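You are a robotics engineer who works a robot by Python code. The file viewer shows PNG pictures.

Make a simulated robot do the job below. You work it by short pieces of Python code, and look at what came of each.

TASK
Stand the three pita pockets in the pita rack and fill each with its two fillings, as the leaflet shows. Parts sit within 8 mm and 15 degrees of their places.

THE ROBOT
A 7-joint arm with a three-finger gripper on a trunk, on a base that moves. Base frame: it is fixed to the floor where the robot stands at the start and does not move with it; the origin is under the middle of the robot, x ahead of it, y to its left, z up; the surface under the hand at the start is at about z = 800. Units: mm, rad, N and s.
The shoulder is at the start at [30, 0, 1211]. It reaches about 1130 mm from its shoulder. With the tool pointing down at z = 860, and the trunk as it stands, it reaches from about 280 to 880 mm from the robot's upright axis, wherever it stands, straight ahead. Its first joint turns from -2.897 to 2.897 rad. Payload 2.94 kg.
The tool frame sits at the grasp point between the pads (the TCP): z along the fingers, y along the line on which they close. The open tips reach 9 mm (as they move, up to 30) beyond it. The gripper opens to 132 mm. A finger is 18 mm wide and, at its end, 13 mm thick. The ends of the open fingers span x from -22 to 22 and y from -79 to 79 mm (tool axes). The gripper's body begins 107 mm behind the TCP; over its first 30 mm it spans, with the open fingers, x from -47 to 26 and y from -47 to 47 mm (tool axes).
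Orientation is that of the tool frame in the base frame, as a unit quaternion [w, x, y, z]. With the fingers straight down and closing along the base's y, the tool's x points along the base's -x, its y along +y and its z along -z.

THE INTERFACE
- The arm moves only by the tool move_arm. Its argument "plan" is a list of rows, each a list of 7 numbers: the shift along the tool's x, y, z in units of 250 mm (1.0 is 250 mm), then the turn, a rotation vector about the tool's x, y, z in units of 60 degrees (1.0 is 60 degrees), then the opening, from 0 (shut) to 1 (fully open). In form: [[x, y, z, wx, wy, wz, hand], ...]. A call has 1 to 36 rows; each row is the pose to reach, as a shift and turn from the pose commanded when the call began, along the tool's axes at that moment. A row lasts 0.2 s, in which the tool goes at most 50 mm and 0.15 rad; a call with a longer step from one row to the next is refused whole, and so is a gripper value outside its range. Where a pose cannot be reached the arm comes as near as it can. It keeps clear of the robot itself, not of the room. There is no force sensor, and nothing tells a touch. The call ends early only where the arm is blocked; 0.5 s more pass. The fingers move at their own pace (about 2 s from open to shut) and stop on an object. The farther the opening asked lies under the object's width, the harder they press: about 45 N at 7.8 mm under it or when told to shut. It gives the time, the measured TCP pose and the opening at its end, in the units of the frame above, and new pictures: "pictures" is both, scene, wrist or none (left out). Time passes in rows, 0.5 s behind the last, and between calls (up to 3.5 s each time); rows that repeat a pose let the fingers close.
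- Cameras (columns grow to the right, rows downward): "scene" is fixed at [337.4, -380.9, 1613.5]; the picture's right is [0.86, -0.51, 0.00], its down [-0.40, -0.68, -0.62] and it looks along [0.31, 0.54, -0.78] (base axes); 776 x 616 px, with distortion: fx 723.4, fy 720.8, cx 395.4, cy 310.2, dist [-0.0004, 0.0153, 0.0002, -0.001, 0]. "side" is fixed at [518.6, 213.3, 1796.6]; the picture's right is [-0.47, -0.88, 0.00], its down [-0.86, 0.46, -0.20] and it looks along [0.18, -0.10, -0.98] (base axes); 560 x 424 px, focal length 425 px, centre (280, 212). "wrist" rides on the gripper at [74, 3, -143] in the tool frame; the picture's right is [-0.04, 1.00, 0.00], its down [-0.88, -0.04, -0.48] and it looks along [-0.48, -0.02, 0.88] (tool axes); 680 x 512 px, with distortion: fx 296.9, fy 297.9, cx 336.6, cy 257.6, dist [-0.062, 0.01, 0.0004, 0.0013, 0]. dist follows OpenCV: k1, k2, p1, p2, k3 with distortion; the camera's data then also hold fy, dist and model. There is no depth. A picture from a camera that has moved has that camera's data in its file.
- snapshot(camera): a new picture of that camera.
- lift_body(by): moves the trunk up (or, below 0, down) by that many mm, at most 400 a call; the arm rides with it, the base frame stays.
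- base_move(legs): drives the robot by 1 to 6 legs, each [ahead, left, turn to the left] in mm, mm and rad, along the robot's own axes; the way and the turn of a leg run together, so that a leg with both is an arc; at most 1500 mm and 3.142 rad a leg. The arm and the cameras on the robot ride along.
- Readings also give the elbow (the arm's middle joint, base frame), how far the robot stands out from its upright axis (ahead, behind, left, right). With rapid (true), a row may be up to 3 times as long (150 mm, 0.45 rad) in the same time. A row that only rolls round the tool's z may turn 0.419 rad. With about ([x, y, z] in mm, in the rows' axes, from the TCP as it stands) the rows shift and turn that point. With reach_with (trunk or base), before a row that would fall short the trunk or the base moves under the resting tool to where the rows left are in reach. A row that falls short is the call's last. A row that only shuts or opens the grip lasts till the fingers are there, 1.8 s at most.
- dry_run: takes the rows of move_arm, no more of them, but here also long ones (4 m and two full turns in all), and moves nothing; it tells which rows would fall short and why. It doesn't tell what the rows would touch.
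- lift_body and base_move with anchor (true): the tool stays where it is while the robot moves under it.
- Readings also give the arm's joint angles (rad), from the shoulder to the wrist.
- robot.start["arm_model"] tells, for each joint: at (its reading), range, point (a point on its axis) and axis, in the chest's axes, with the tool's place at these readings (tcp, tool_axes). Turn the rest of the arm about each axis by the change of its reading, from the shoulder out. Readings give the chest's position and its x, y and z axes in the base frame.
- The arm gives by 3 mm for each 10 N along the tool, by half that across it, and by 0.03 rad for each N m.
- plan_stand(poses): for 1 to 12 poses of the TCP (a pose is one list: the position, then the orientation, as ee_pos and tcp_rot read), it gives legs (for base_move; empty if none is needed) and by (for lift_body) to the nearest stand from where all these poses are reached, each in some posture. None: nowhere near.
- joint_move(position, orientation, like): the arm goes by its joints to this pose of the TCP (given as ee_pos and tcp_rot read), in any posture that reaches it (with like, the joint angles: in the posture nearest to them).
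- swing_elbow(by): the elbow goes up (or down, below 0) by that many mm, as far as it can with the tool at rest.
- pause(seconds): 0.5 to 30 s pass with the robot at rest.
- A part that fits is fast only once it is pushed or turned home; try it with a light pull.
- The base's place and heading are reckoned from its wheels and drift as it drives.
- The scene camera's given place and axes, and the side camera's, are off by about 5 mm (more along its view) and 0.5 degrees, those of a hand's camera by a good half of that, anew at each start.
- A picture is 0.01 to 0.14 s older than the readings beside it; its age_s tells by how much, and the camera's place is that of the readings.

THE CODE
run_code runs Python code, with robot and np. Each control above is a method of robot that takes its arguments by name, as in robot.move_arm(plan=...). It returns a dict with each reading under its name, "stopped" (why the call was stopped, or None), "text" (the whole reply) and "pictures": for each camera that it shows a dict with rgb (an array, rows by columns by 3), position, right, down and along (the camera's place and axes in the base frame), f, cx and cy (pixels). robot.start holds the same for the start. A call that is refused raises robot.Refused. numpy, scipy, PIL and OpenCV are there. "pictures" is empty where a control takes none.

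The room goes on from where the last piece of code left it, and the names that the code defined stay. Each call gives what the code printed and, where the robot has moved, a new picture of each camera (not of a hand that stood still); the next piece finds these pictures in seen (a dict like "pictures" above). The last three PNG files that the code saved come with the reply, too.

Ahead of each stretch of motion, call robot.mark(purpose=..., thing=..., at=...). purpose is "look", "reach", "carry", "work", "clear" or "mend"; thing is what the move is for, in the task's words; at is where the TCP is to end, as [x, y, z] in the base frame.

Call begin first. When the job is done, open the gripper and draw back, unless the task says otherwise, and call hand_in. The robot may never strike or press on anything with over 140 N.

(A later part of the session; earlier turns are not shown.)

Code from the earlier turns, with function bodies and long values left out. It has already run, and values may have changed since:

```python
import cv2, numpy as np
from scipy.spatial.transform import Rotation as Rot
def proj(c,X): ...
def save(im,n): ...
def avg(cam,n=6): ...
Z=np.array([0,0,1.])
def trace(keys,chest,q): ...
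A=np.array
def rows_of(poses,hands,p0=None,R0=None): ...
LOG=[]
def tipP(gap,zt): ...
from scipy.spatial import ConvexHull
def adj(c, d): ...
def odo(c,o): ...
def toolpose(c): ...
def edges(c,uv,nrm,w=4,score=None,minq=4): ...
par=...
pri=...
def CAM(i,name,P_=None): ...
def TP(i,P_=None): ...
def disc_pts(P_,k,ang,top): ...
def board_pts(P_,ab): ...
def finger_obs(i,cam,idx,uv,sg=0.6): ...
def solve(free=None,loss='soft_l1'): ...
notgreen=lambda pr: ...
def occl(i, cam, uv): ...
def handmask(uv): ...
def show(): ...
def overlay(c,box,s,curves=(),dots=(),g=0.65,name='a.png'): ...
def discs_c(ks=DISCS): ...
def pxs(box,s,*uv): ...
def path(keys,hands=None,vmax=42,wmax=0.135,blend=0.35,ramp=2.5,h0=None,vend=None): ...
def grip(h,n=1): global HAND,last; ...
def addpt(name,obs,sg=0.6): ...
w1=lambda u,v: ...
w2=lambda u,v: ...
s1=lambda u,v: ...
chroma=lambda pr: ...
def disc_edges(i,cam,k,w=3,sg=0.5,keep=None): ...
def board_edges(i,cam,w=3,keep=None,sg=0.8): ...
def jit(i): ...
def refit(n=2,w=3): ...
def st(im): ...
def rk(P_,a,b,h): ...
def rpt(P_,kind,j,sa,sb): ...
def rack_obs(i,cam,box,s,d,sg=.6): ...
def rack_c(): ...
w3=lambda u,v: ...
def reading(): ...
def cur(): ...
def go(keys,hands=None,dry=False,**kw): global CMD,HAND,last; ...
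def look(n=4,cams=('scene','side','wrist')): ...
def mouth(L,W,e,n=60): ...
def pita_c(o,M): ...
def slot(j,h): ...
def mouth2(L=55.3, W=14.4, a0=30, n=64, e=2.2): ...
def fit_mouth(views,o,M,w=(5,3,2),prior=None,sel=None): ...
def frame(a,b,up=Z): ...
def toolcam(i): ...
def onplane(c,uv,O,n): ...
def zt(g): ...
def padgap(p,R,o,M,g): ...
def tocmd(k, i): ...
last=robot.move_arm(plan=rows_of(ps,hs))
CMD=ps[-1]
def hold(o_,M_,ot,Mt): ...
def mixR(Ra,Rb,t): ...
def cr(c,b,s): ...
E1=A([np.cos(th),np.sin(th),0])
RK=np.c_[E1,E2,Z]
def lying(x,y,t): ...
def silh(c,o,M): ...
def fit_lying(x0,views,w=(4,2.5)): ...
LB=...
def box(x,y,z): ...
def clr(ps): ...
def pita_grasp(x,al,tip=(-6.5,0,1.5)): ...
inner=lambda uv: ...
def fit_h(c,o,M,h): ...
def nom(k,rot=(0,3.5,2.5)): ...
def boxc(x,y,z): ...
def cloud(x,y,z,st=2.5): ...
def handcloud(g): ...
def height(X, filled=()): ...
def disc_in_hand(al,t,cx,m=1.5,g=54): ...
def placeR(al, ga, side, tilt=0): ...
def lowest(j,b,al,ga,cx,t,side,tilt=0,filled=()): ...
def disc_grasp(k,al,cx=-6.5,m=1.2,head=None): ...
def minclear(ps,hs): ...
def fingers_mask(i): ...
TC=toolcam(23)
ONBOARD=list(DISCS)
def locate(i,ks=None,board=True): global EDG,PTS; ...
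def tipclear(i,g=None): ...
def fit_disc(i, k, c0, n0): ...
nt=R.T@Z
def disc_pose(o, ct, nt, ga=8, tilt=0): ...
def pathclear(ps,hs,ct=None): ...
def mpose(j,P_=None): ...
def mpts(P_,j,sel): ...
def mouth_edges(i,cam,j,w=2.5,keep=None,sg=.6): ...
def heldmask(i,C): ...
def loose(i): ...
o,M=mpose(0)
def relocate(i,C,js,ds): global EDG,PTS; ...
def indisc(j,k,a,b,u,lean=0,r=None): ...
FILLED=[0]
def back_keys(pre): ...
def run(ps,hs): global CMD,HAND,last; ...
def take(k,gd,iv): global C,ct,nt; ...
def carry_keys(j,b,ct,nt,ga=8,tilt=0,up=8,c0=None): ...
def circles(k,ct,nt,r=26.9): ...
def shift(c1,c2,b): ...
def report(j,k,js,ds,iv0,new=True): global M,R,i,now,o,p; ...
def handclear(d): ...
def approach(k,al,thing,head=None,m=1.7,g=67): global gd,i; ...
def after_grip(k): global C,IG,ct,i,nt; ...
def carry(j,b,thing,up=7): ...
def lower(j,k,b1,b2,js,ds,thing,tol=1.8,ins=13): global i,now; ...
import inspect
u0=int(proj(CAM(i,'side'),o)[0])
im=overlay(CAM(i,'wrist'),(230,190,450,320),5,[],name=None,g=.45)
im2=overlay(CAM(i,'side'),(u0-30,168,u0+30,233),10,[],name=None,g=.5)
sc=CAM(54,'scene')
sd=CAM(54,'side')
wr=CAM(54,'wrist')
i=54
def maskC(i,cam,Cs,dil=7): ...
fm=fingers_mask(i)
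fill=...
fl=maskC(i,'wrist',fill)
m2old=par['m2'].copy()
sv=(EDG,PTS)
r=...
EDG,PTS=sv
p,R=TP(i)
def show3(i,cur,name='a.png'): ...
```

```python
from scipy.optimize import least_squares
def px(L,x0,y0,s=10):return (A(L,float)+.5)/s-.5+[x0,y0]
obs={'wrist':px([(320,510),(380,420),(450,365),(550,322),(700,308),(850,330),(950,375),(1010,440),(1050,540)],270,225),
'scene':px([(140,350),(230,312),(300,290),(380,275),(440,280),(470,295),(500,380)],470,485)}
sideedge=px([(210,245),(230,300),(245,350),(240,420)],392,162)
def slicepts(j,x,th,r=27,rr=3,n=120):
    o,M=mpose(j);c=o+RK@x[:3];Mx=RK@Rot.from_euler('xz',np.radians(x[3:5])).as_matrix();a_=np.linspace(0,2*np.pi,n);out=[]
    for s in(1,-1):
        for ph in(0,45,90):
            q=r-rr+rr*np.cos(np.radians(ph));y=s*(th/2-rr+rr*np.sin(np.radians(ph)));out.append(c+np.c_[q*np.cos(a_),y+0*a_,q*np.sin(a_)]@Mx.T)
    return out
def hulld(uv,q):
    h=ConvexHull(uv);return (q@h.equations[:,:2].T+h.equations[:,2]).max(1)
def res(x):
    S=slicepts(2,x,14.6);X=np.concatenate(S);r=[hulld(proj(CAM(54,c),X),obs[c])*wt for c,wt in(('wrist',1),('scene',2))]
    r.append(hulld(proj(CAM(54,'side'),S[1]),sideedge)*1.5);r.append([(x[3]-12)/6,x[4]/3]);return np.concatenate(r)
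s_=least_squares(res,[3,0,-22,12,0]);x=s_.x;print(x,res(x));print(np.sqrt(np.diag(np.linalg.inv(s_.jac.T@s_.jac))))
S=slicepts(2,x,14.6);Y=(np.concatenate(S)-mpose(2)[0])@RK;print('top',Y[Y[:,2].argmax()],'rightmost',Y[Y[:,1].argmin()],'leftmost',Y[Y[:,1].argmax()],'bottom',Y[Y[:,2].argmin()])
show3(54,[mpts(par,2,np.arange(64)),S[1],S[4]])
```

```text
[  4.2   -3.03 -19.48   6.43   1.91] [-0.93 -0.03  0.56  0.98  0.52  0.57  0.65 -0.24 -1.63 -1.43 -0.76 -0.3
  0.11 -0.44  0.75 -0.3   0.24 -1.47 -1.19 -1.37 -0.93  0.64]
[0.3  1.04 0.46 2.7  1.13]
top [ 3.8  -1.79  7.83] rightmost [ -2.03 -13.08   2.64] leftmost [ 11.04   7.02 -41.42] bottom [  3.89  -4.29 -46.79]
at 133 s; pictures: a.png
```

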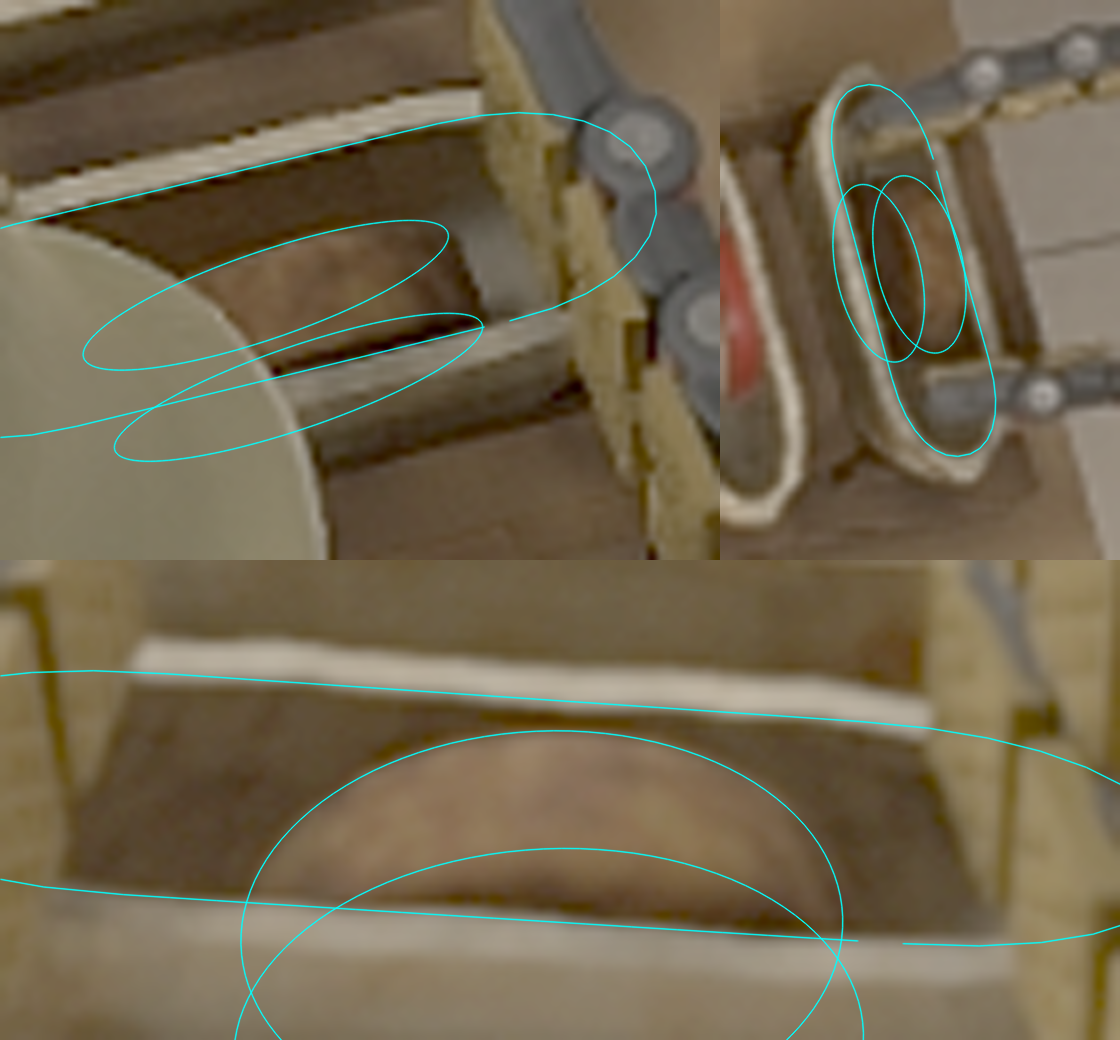

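```python
FILLED[:]=[0,1,2]
gd=disc_grasp('cuc',5,m=1.5);pre=nom((gd[0]+Z*28,gd[1]),(-2,1,2))
ps,hs=path(back_keys(pre),[63/132,67/132,67/132],vmax=34,wmax=.135);hs=[63/132 if abs(h*132-63)<2 else 67/132 for h in hs]
print(minclear(ps,hs))
o2,M2=mpose(2);cp=A([74,3,-143.])
for n,(p_,R_) in enumerate(ps):
    c=RK.T@(p_+R_@cp-o2);uv=proj(TC,(A([o2+E1*4,o2+E1*4-Z*45])-p_)@R_)
    print(n,c.round(0),'angle from vertical %.0f'%np.degrees(np.arctan2(-c[1],c[2])),uv.round(0).tolist(),fm(uv))
```

```text
[9, 24, 36, 33, 40, 35, 48, 75, 66, 57, 46, 35, 24, 16, 13]
0 [ -15. -142.  128.] angle from vertical 48 [[342.0, 275.0], [336.0, 320.0]] [ True  True]
1 [ -14. -128.  153.] angle from vertical 40 [[339.0, 298.0], [333.0, 336.0]] [ True  True]
2 [-11. -89. 179.] angle from vertical 26 [[335.0, 332.0], [331.0, 359.0]] [ True  True]
3 [ -8. -40. 195.] angle from vertical 12 [[331.0, 372.0], [328.0, 385.0]] [False False]
4 [ -4.  10. 208.] angle from vertical -3 [[328.0, 413.0], [326.0, 410.0]] [False False]
5 [  0.  60. 218.] angle from vertical -15 [[325.0, 448.0], [324.0, 431.0]] [False False]
6 [  4. 113. 226.] angle from vertical -27 [[324.0, 474.0], [323.0, 446.0]] [False False]
7 [  9. 164. 226.] angle from vertical -36 [[323.0, 491.0], [323.0, 456.0]] [False False]
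8 [ 14. 214. 221.] angle from vertical -44 [[323.0, 502.0], [323.0, 462.0]] [False False]
9 [ 18. 261. 210.] angle from vertical -51 [[323.0, 509.0], [324.0, 467.0]] [False False]
10 [ 23. 308. 194.] angle from vertical -58 [[324.0, 513.0], [324.0, 469.0]] [False False]
11 [ 28. 355. 177.] angle from vertical -64 [[325.0, 509.0], [325.0, 467.0]] [False False]
12 [ 32. 402. 157.] angle from vertical -69 [[326.0, 500.0], [327.0, 460.0]] [False False]
13 [ 35. 429. 145.] angle from vertical -71 [[327.0, 492.0], [328.0, 454.0]] [False False]
14 [ 36. 438. 140.] angle from vertical -72 [[327.0, 489.0], [328.0, 452.0]] [False False]
at 133 s; pictures: none, as the robot has not moved
```

```python
approach('cuc',5,'cucumber slice',m=1.5,g=67)
sc=avg('scene',12);sd=avg('side',12);LOG[i]['scene']=sc;LOG[i]['side']=sd
save(np.hstack([overlay(CAM(i,'scene'),(430,485,555,560),9,[],name=None,g=.5),overlay(CAM(i,'side'),(372,160,442,235),9,[],name=None,g=.5)]),'a.png')
```

```text
[9, 24, 36, 33, 40, 35, 48, 75, 66, 57, 46, 35, 24, 16, 13] every row is in reach
15 rows None err [2.5  0.56 1.21] gap 67.1 q [-0.091, 0.524, 0.443, 1.747, -0.178, 0.463, 2.11]
view 55 at rest [712.86 158.46 869.29] off cmd [2.06 0.12 1.  ] [-0.87  2.67  0.92]
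located 55 rms 0.41 [712.39 158.43 869.83] off cmd [1.59 0.1  1.54] [-1.31  3.23  0.72]
at 137 s; pictures: scene, wrist, side, a.png
```

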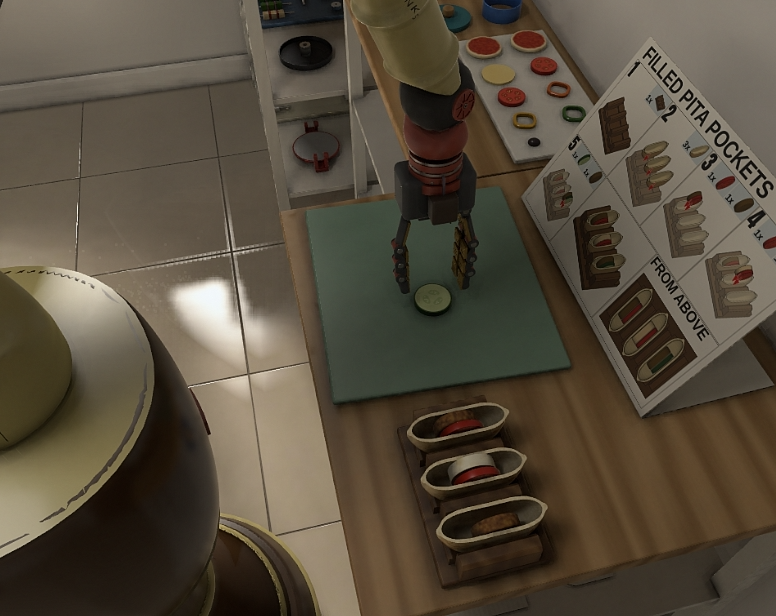

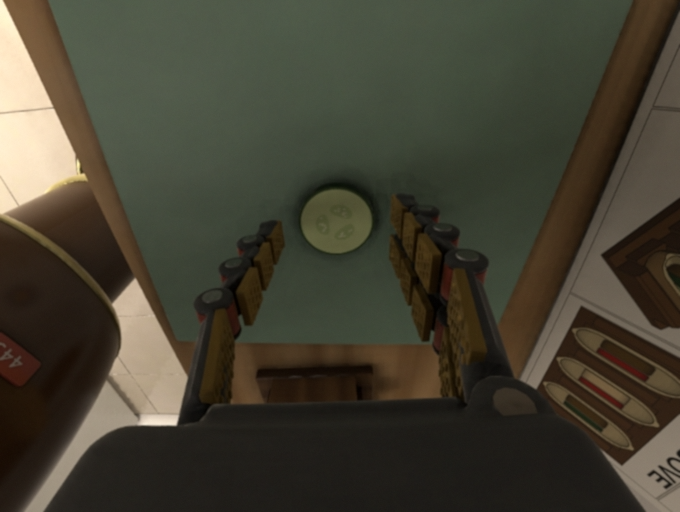

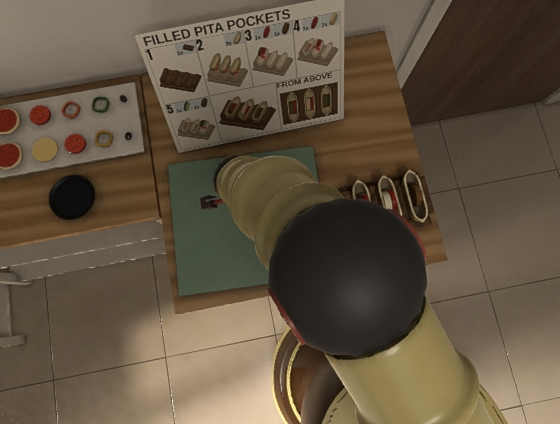

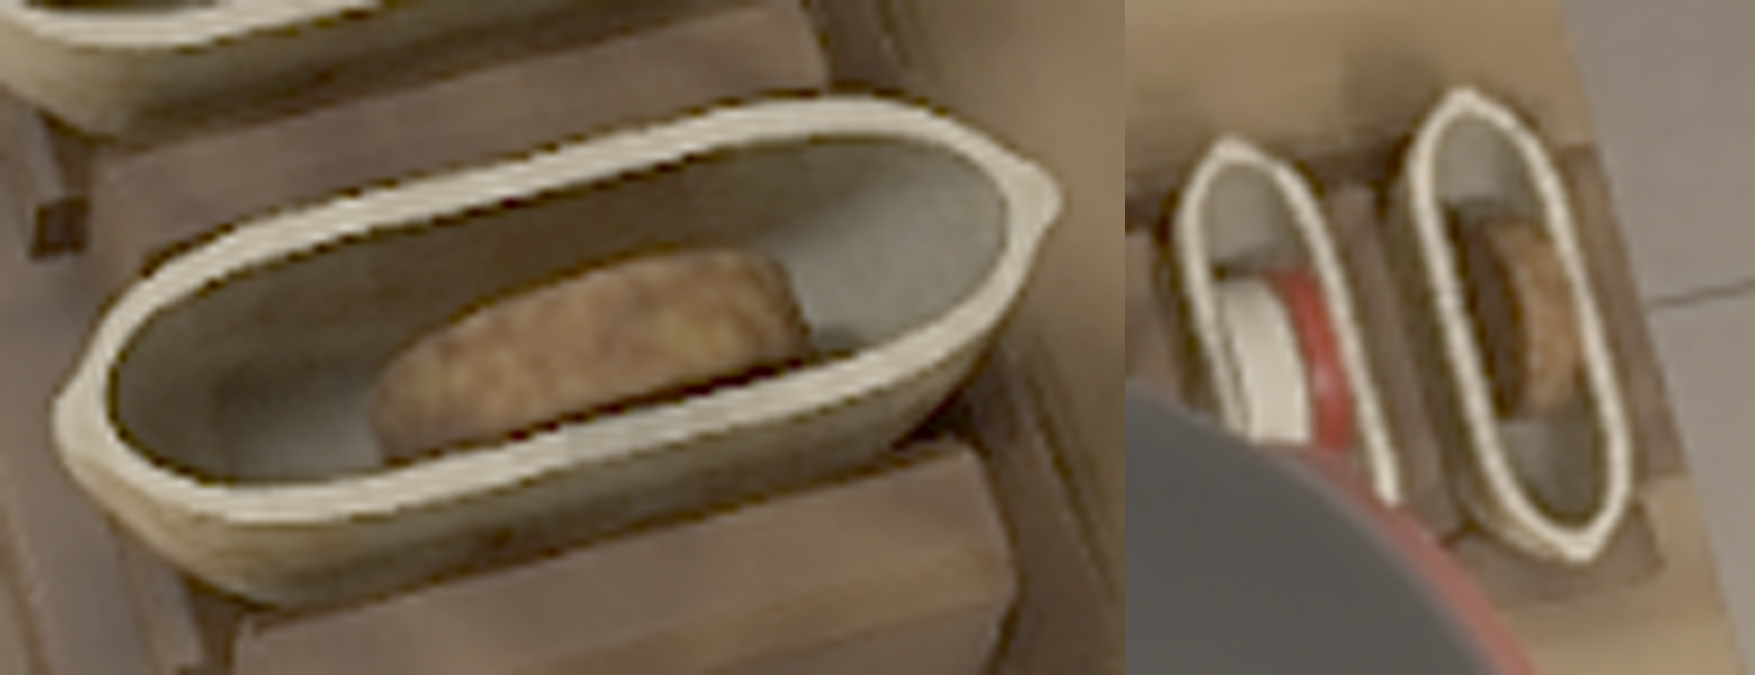

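```python
i=55;sv=(EDG,PTS)
for w in (2.5,2):
    EDG,PTS=[],[]
    mouth_edges(54,'wrist',2,w,fm);mouth_edges(55,'side',2,1.6);mouth_edges(55,'scene',2,w)
    r=solve(['m2'])
EDG,PTS=sv;print(r,par['m2'].tolist())
obs={(54,'wrist'):px([(320,510),(380,420),(450,365),(550,322),(700,308),(850,330),(950,375),(1010,440),(1050,540)],270,225),
(55,'scene'):px([(382,455),(368,410),(385,368),(440,330),(520,295),(600,265),(680,248),(750,250),(785,280),(808,335)],430,485,9),
(55,'side'):px([(1520-1125,215),(1540-1125,415),(1568-1125,280),(1578-1125,350)],372,160,9)}
# refine by edges
def res(x):
    S=slicepts(2,x,14.8,r=x[5],rr=x[6]);X=np.concatenate(S);r=[hulld(proj(CAM(*c),X),obs[c])*wt for c,wt in zip(obs,(1.5,2.5,1.5))]
    r.append([(x[3]-10)/10,x[4]/3,(x[5]-26.7)/.4,(x[6]-3)/1.5]);return np.concatenate(r)
s_=least_squares(res,[3,0,-22,12,0,26.7,3]);x=s_.x;print(x,res(x));print(np.sqrt(np.diag(np.linalg.inv(s_.jac.T@s_.jac))))
S=slicepts(2,x,14.8,r=x[5],rr=x[6]);Y=(np.concatenate(S)-mpose(2)[0])@RK;print('top',Y[Y[:,2].argmax()],'rightmost',Y[Y[:,1].argmin()],'leftmost',Y[Y[:,1].argmax()],'bottom',Y[Y[:,2].argmin()])
cur=[mpts(par,2,np.arange(64)),S[1],S[4]]
save(np.hstack([overlay(CAM(i,'scene'),(430,485,555,560),9,cur,name=None,g=.5),overlay(CAM(i,'side'),(372,160,442,235),9,cur,name=None,g=.5)]),'a.png')
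overlay(CAM(54,'wrist'),(270,235,410,295),10,cur,name='b.png',g=.4)
# the patty's own profile, seen lying on the board
overlay(CAM(47,'wrist'),(280,160,330,195),24,[],name='c.png',g=.5)
```

```text
0.4703279538866438 [-0.18442908179899498, 0.08371187990091662, 1.2162182856451897, 0.010182074613330091, 0.00083435913181393, -0.008786907434739158]
[  4.27  -3.45 -18.23   5.91   1.8   26.33   3.04] [-0.79 -0.08  0.36  0.67 -0.17  0.07  0.58 -0.37 -1.63 -0.18  0.14  0.27
 -0.13 -0.83  0.03  0.2  -0.3   0.16  0.77  0.36 -0.33 -0.35 -0.69 -0.41
  0.6  -0.93  0.02]
[0.22 0.83 0.63 2.29 0.86 0.2  1.09]
top [ 3.87 -1.83  8.41] rightmost [ -1.8  -13.31   3.29] leftmost [ 10.92   6.41 -39.57] bottom [  3.97  -5.09 -44.86]
at 137 s; pictures: a.png, b.png, c.png
```

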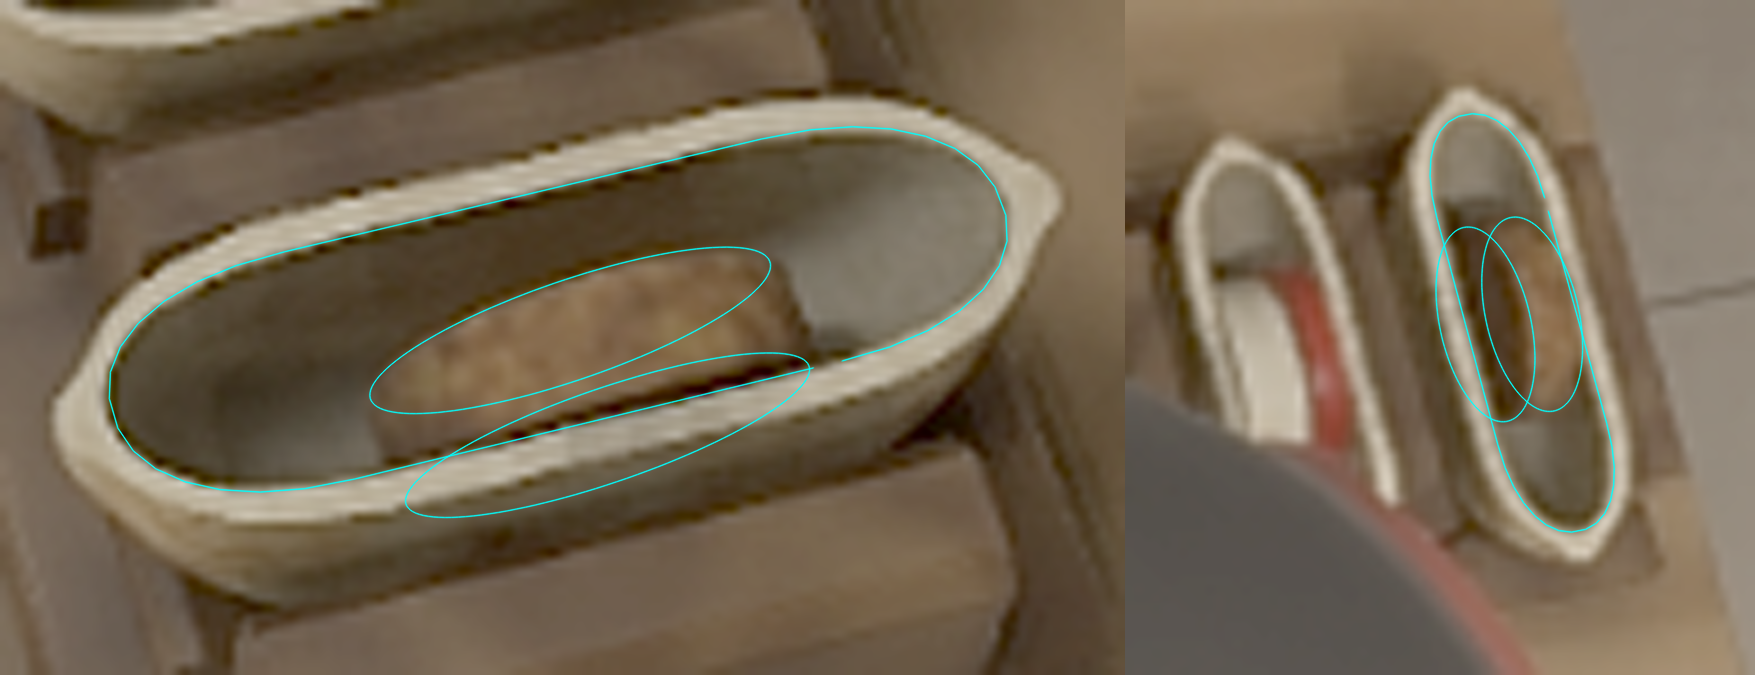

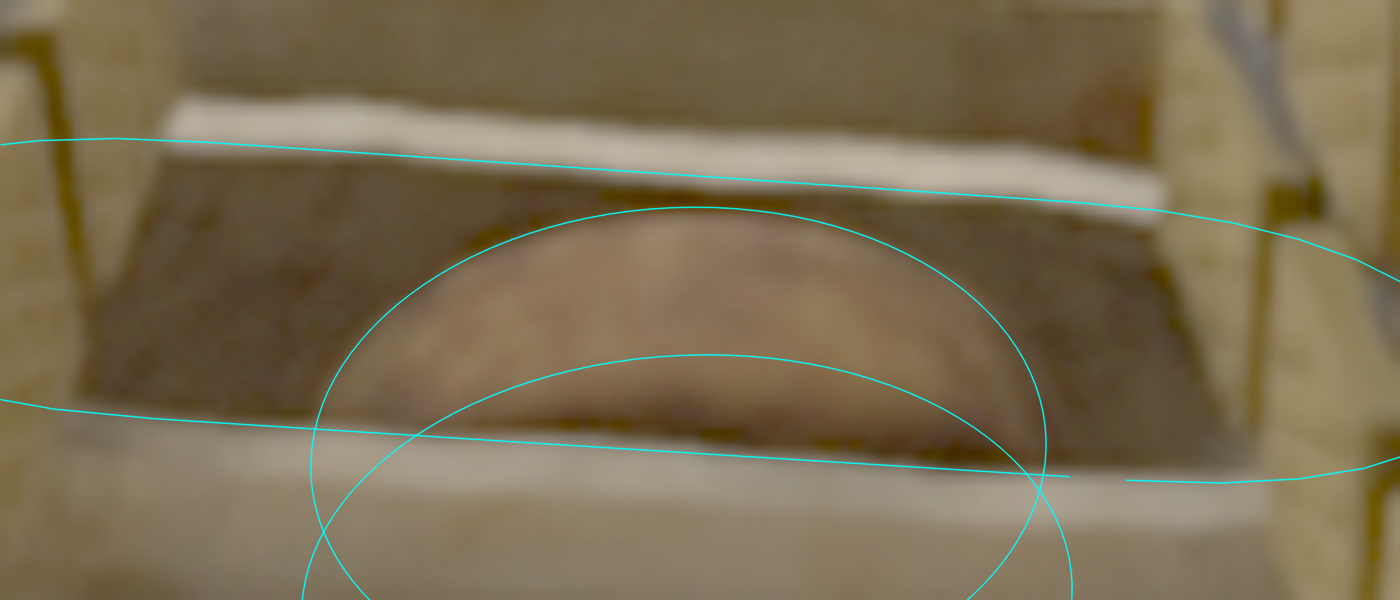

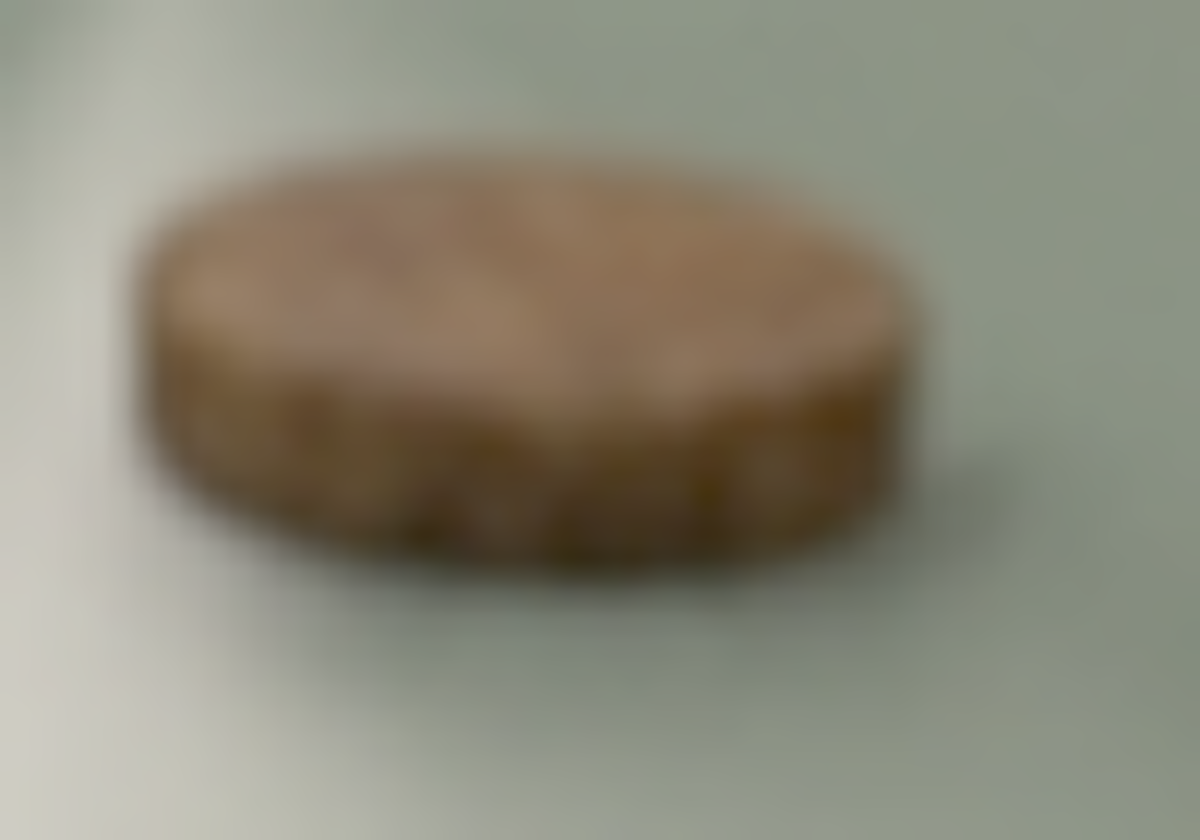

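```python
PATX=x.copy()
take('cuc',(gd[0]+Z*.6,gd[1]),55);IG=len(LOG)-1;print(last['finger_gap'],ONBOARD)
```

```text
Traceback (most recent call last):
  File "code84", line 2, in <module>
    take('cuc',(gd[0]+Z*.6,gd[1]),55);IG=len(LOG)-1;print(last['finger_gap'],ONBOARD)
    ~~~~^^^^^^^^^^^^^^^^^^^^^^^^^^^^^
  File "code53", line 4, in take
    q=tocmd(gd,iv);go([(q[0]-Z*.3,q[1])],vmax=9,ramp=2)
                   ~~^^^^^^^^^^^^^^^^^^^^^^^^^^^^^^^^^^
  File "code19", line 11, in go
    ps,hs=path(keys,hands,**kw);rows=rows_of(ps,hs)
          ~~~~^^^^^^^^^^^^^^^^^
  File "code12", line 9, in path
    p0,R0=cur();K=[(p0,R0)]+list(keys)
          ~~~^^
TypeError: 'list' object is not callable
at 137 s; pictures: none, as the robot has not moved
```

```python
import linecache,re,types,dis
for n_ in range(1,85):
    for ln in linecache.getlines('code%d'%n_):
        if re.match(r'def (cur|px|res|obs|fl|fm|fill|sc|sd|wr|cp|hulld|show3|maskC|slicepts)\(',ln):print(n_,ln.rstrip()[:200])
def gl(co):
    s={q.argval for q in dis.get_instructions(co) if q.opname=='LOAD_GLOBAL'}
    for k_ in co.co_consts:
        if isinstance(k_,types.CodeType):s|=gl(k_)
    return s
mine={'S','x','Y','res','px','obs','fl','fm','fill','sc','sd','wr','r','w','n','c','uv','cp','o2','M2','L','b','d','X','g_','ims','f','s_','cur','im','im2','u0','j','dh','p_','R_','sv','E_','sideedge','m2old','hulld','slicepts','show3','maskC'}
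for nm,fn in list(globals().items()):
    if isinstance(fn,types.FunctionType) and fn.__code__.co_filename.startswith('code'):
        hit=gl(fn.__code__)&mine
        if hit:print(nm,fn.__code__.co_filename,hit)
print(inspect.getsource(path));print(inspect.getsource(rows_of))
```

```text
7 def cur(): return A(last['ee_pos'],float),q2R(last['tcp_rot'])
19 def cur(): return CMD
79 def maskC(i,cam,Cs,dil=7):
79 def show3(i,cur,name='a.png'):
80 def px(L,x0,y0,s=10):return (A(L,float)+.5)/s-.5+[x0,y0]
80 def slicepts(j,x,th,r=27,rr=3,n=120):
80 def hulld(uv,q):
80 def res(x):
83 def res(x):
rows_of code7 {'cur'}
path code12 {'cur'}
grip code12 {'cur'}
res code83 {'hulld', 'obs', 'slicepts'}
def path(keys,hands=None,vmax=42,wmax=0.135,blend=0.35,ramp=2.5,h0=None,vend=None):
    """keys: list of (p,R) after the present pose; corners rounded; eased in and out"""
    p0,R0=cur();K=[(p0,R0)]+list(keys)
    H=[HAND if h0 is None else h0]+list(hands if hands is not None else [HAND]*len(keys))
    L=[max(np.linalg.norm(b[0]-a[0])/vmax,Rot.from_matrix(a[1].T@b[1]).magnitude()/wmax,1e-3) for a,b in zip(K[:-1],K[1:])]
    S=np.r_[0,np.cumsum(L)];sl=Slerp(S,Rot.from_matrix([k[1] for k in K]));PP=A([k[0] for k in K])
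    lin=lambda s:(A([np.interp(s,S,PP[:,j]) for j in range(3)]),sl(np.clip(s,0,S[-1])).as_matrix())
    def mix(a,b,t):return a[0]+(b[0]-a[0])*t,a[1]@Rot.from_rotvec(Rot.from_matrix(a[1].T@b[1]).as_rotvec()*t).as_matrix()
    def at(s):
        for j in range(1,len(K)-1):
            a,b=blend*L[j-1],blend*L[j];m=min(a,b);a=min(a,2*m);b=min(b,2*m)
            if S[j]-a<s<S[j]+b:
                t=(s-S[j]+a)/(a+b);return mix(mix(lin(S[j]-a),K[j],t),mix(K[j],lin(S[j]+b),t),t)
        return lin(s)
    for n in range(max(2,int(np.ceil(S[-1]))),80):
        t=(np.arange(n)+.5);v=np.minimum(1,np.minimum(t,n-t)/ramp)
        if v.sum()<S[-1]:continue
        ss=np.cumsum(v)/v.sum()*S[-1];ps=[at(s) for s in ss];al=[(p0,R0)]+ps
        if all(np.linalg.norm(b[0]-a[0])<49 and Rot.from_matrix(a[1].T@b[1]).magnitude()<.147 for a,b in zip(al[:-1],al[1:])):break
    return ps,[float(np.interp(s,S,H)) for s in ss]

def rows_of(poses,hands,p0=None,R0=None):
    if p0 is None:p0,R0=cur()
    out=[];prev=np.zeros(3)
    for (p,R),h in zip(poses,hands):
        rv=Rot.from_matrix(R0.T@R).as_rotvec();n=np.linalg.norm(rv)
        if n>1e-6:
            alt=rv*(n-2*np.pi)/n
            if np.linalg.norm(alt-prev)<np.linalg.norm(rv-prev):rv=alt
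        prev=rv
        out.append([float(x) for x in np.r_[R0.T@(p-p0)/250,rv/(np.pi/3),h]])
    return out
at 137 s; pictures: none, as the robot has not moved
```

```python
def cur(): return CMD
take('cuc',(gd[0]+Z*.6,gd[1]),55);IG=len(LOG)-1;print(last['finger_gap'],ONBOARD)
```

```text
6 rows; stopped None pos [710.9 157.  840.7] err [ 0.48 -1.44  1.46] rot err mrad [ 0.38  4.67 -1.03] gap 67.1 q [-0.089, 0.571, 0.466, 1.719, -0.195, 0.421, 2.129] chest [164.4, 132.3, 1211.3]
view 56 at rest [711.16 157.4  840.14] off cmd [ 0.75 -1.04  0.9 ] [-0.07  3.69 -1.11]
located 56 rms 0.42 [711.43 157.69 840.58] off cmd [ 1.01 -0.75  1.33] [-0.23  3.63 -1.03]
tip clear at grip 2.08517372450126 slice in tool [-5.54  0.35 27.78]
gap 53.2 None [710.42 158.44 839.24]
view 57 at rest [712.15 157.58 841.98] off cmd [ 1.73 -0.86  2.73] [-0.53 -0.19 -2.88]
[-5.55  0.   29.18] [-6.16  0.06 29.32] [-0.09  0.   -1.  ]
53.2 []
at 140 s; pictures: scene, wrist, side, a.png
```

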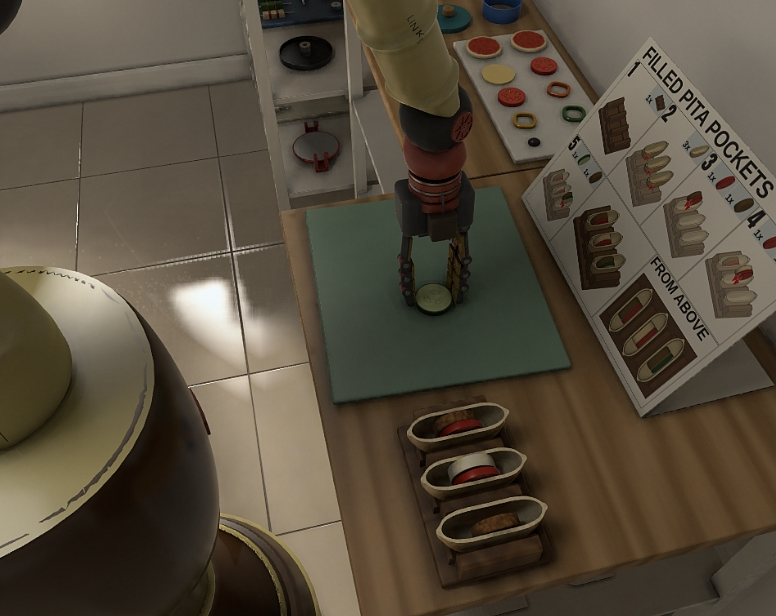

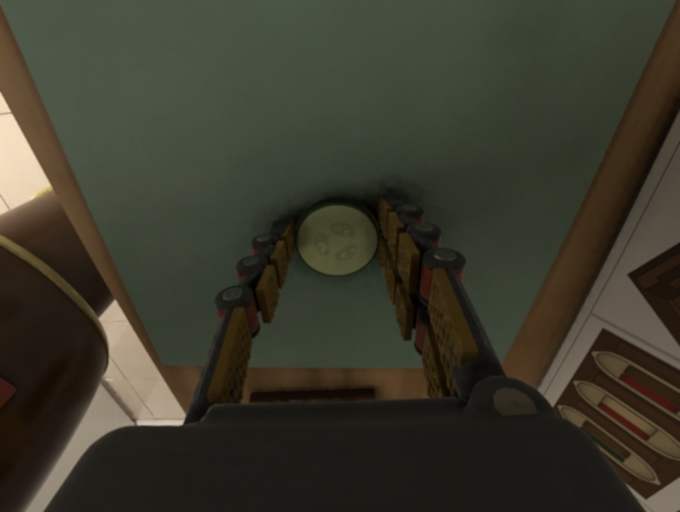

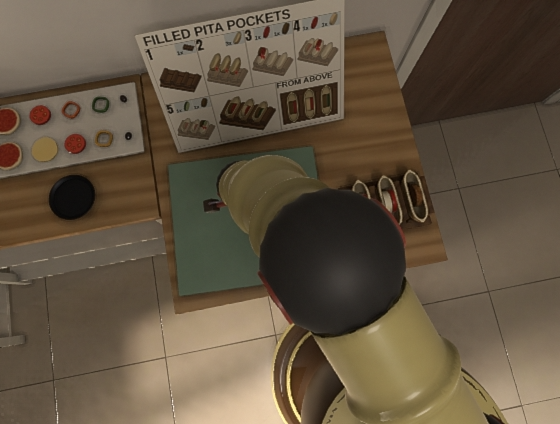

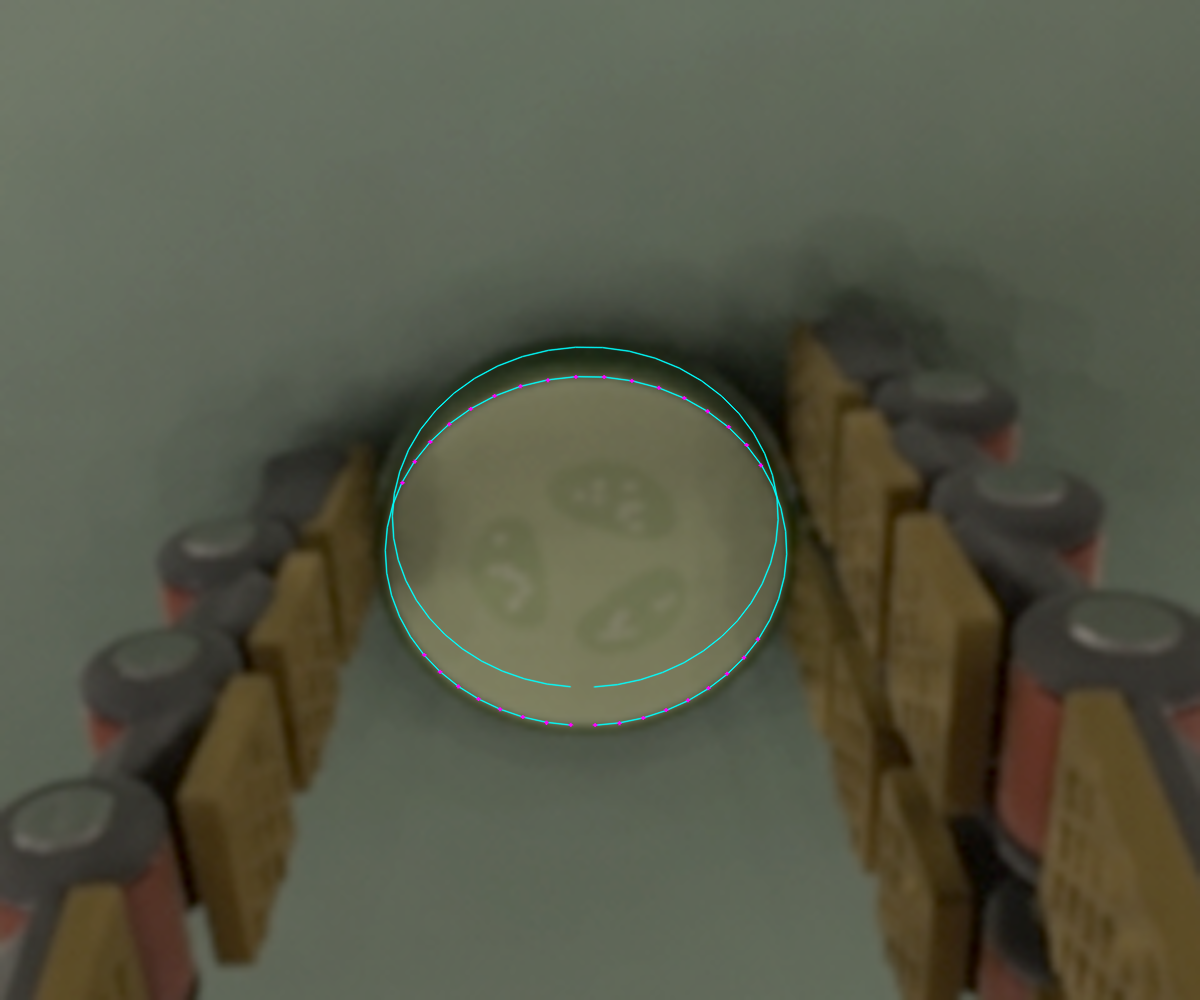

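```python
ct=A([-5.9,0,29.3]);C=circles('cuc',ct,nt)
def relocate(i,C,js,ds):
    global EDG,PTS
    loose(i);kp=heldmask(i,C);sv=(EDG,PTS);fl=maskC(i,'wrist',fill+[np.concatenate(slicepts(2,PATX,14.8))])
    for w in(3,2):
        EDG,PTS=[],[]
        for j in js:mouth_edges(i,'wrist',j,w,lambda uv:kp(uv)&fl(uv))
        r=solve(['j%d'%i])
    E_=[e[3] for e in EDG];EDG,PTS=sv;p,R=TP(i);print('rms %.2f'%r,[len(e) for e in E_],'off cmd',RK.T@(p-LOG[i]['cmd'][0]));return p,R,E_
if carry(2,-21,'cucumber slice',8): report(2,'cuc',(0,1,2),[],IG)
```

```text
Traceback (most recent call last):
  File "code87", line 10, in <module>
    if carry(2,-21,'cucumber slice',8): report(2,'cuc',(0,1,2),[],IG)
       ~~~~~^^^^^^^^^^^^^^^^^^^^^^^^^^
  File "code62", line 4, in carry
    K=carry_keys(j,b,ct,nt,8,0,up);K[-1]=(K[-1][0]+E2*1.0,K[-1][1]);ps,hs=path(K,vmax=32,wmax=.13);pc=pathclear(ps,None);t=robot.dry_run(plan=rows_of(ps,hs))['text'];print(pc,t,clr(ps))
                                                                                                                                                                                 ~~~^^^^
  File "code32", line 31, in clr
    def clr(ps): return min(((p+BODY@R.T-LB[1])@ln).min() for p,R in ps),min((p+BODY@R.T)[:,2].min()-800.5 for p,R in ps)
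                        ~~~^^^^^^^^^^^^^^^^^^^^^^^^^^^^^^^^^^^^^^^^^^^^^
  File "code32", line 31, in <genexpr>
    def clr(ps): return min(((p+BODY@R.T-LB[1])@ln).min() for p,R in ps),min((p+BODY@R.T)[:,2].min()-800.5 for p,R in ps)
                             ~~~~~~~~~~~~~~~~~~^~~
numpy._core._exceptions._UFuncNoLoopError: ufunc 'matmul' did not contain a loop with signature matching types (dtype('float64'), dtype('<U81')) -> None
at 140 s; pictures: scene, wrist, side
```

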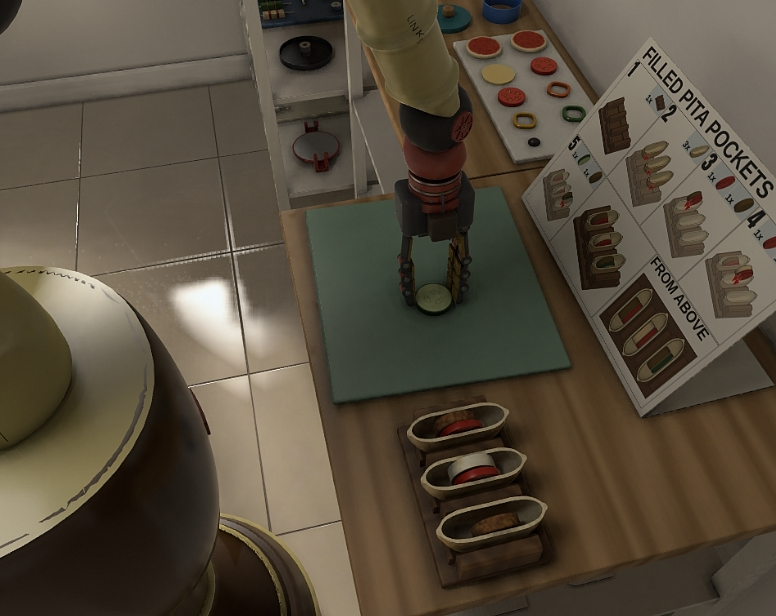

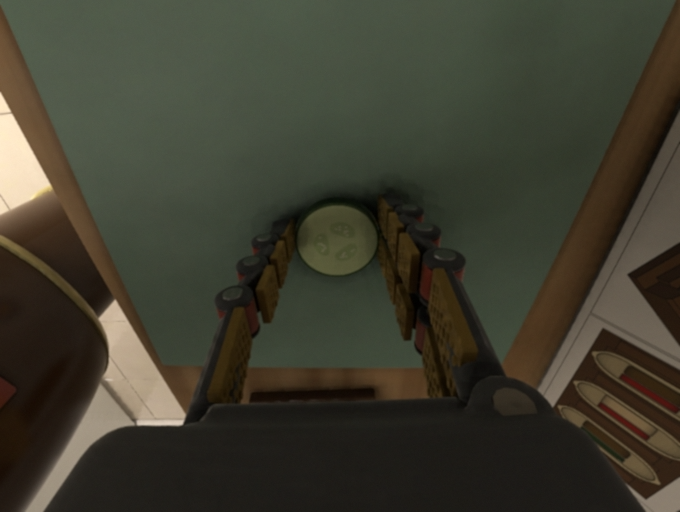

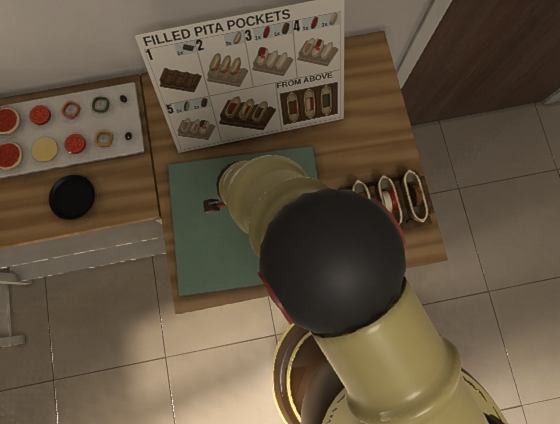

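```python
def _chk():
    for n in range(1,85):
        for t in linecache.getlines('code%d'%n):
            if re.search(r'\bln\s*[/*]?=',t):print(n,t.rstrip()[:300])
    for a,b in list(globals().items()):
        if isinstance(b,types.FunctionType) and b.__code__.co_filename.startswith('code'):
            h=gl(b.__code__)&{'ln','n_','nm','fn','hit','gl','mine','re','dis','types'}
            if h:print(a,h)
_chk();print(LB)
```

```text
32 ln=np.cross(LB[2]-LB[1],LB[0]-LB[1]);ln/=np.linalg.norm(ln);ln*=-np.sign(ln[0]);print(LB,ln)
clr {'ln'}
gl {'types', 'dis', 'gl'}
_chk {'types', 're', 'gl'}
[array([1092.13,  221.67, 1063.88]), array([949.42, 262.8 , 805.4 ]), array([ 837.64, -140.28,  804.67])]
at 140 s; pictures: none, as the robot has not moved
```

```python
ln=np.cross(LB[2]-LB[1],LB[0]-LB[1]);ln/=np.linalg.norm(ln);ln*=-np.sign(ln[0])
if carry(2,-21,'cucumber slice',8): report(2,'cuc',(0,1,2),[],IG)
```

```text
[(-10, -14), (8, 2), (28, 20), (39, 29), (44, 33), (50, 37), (56, 42), (65, 58), (44, 30), (39, 16), (52, 42), (46, 21), (44, 19), (40, 17), (36, 11), (33, 4), (32, 8)] every row is in reach (np.float64(207.10413523305945), np.float64(66.04248457683343))
17 rows None err [ 2.09 -0.76  2.  ] gap 53.2 q [1.115, 1.107, 0.457, 1.058, 0.806, 1.857, 0.223]
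view 58 at rest [ 563.35 -216.03  907.56] off cmd [ 0.34 -0.79  0.45] [ 2.17  4.8  -2.91]
rms 0.68 [17] off cmd [ 1.07 -0.96  0.01]
shift in grip (array([ 0.05, -0.05]), 0.93) slice in pocket frame [ -0.46 -19.59  35.11] normal [-0.   -1.    0.01]
at 144 s; pictures: scene, wrist, side, a.png, b.png
```

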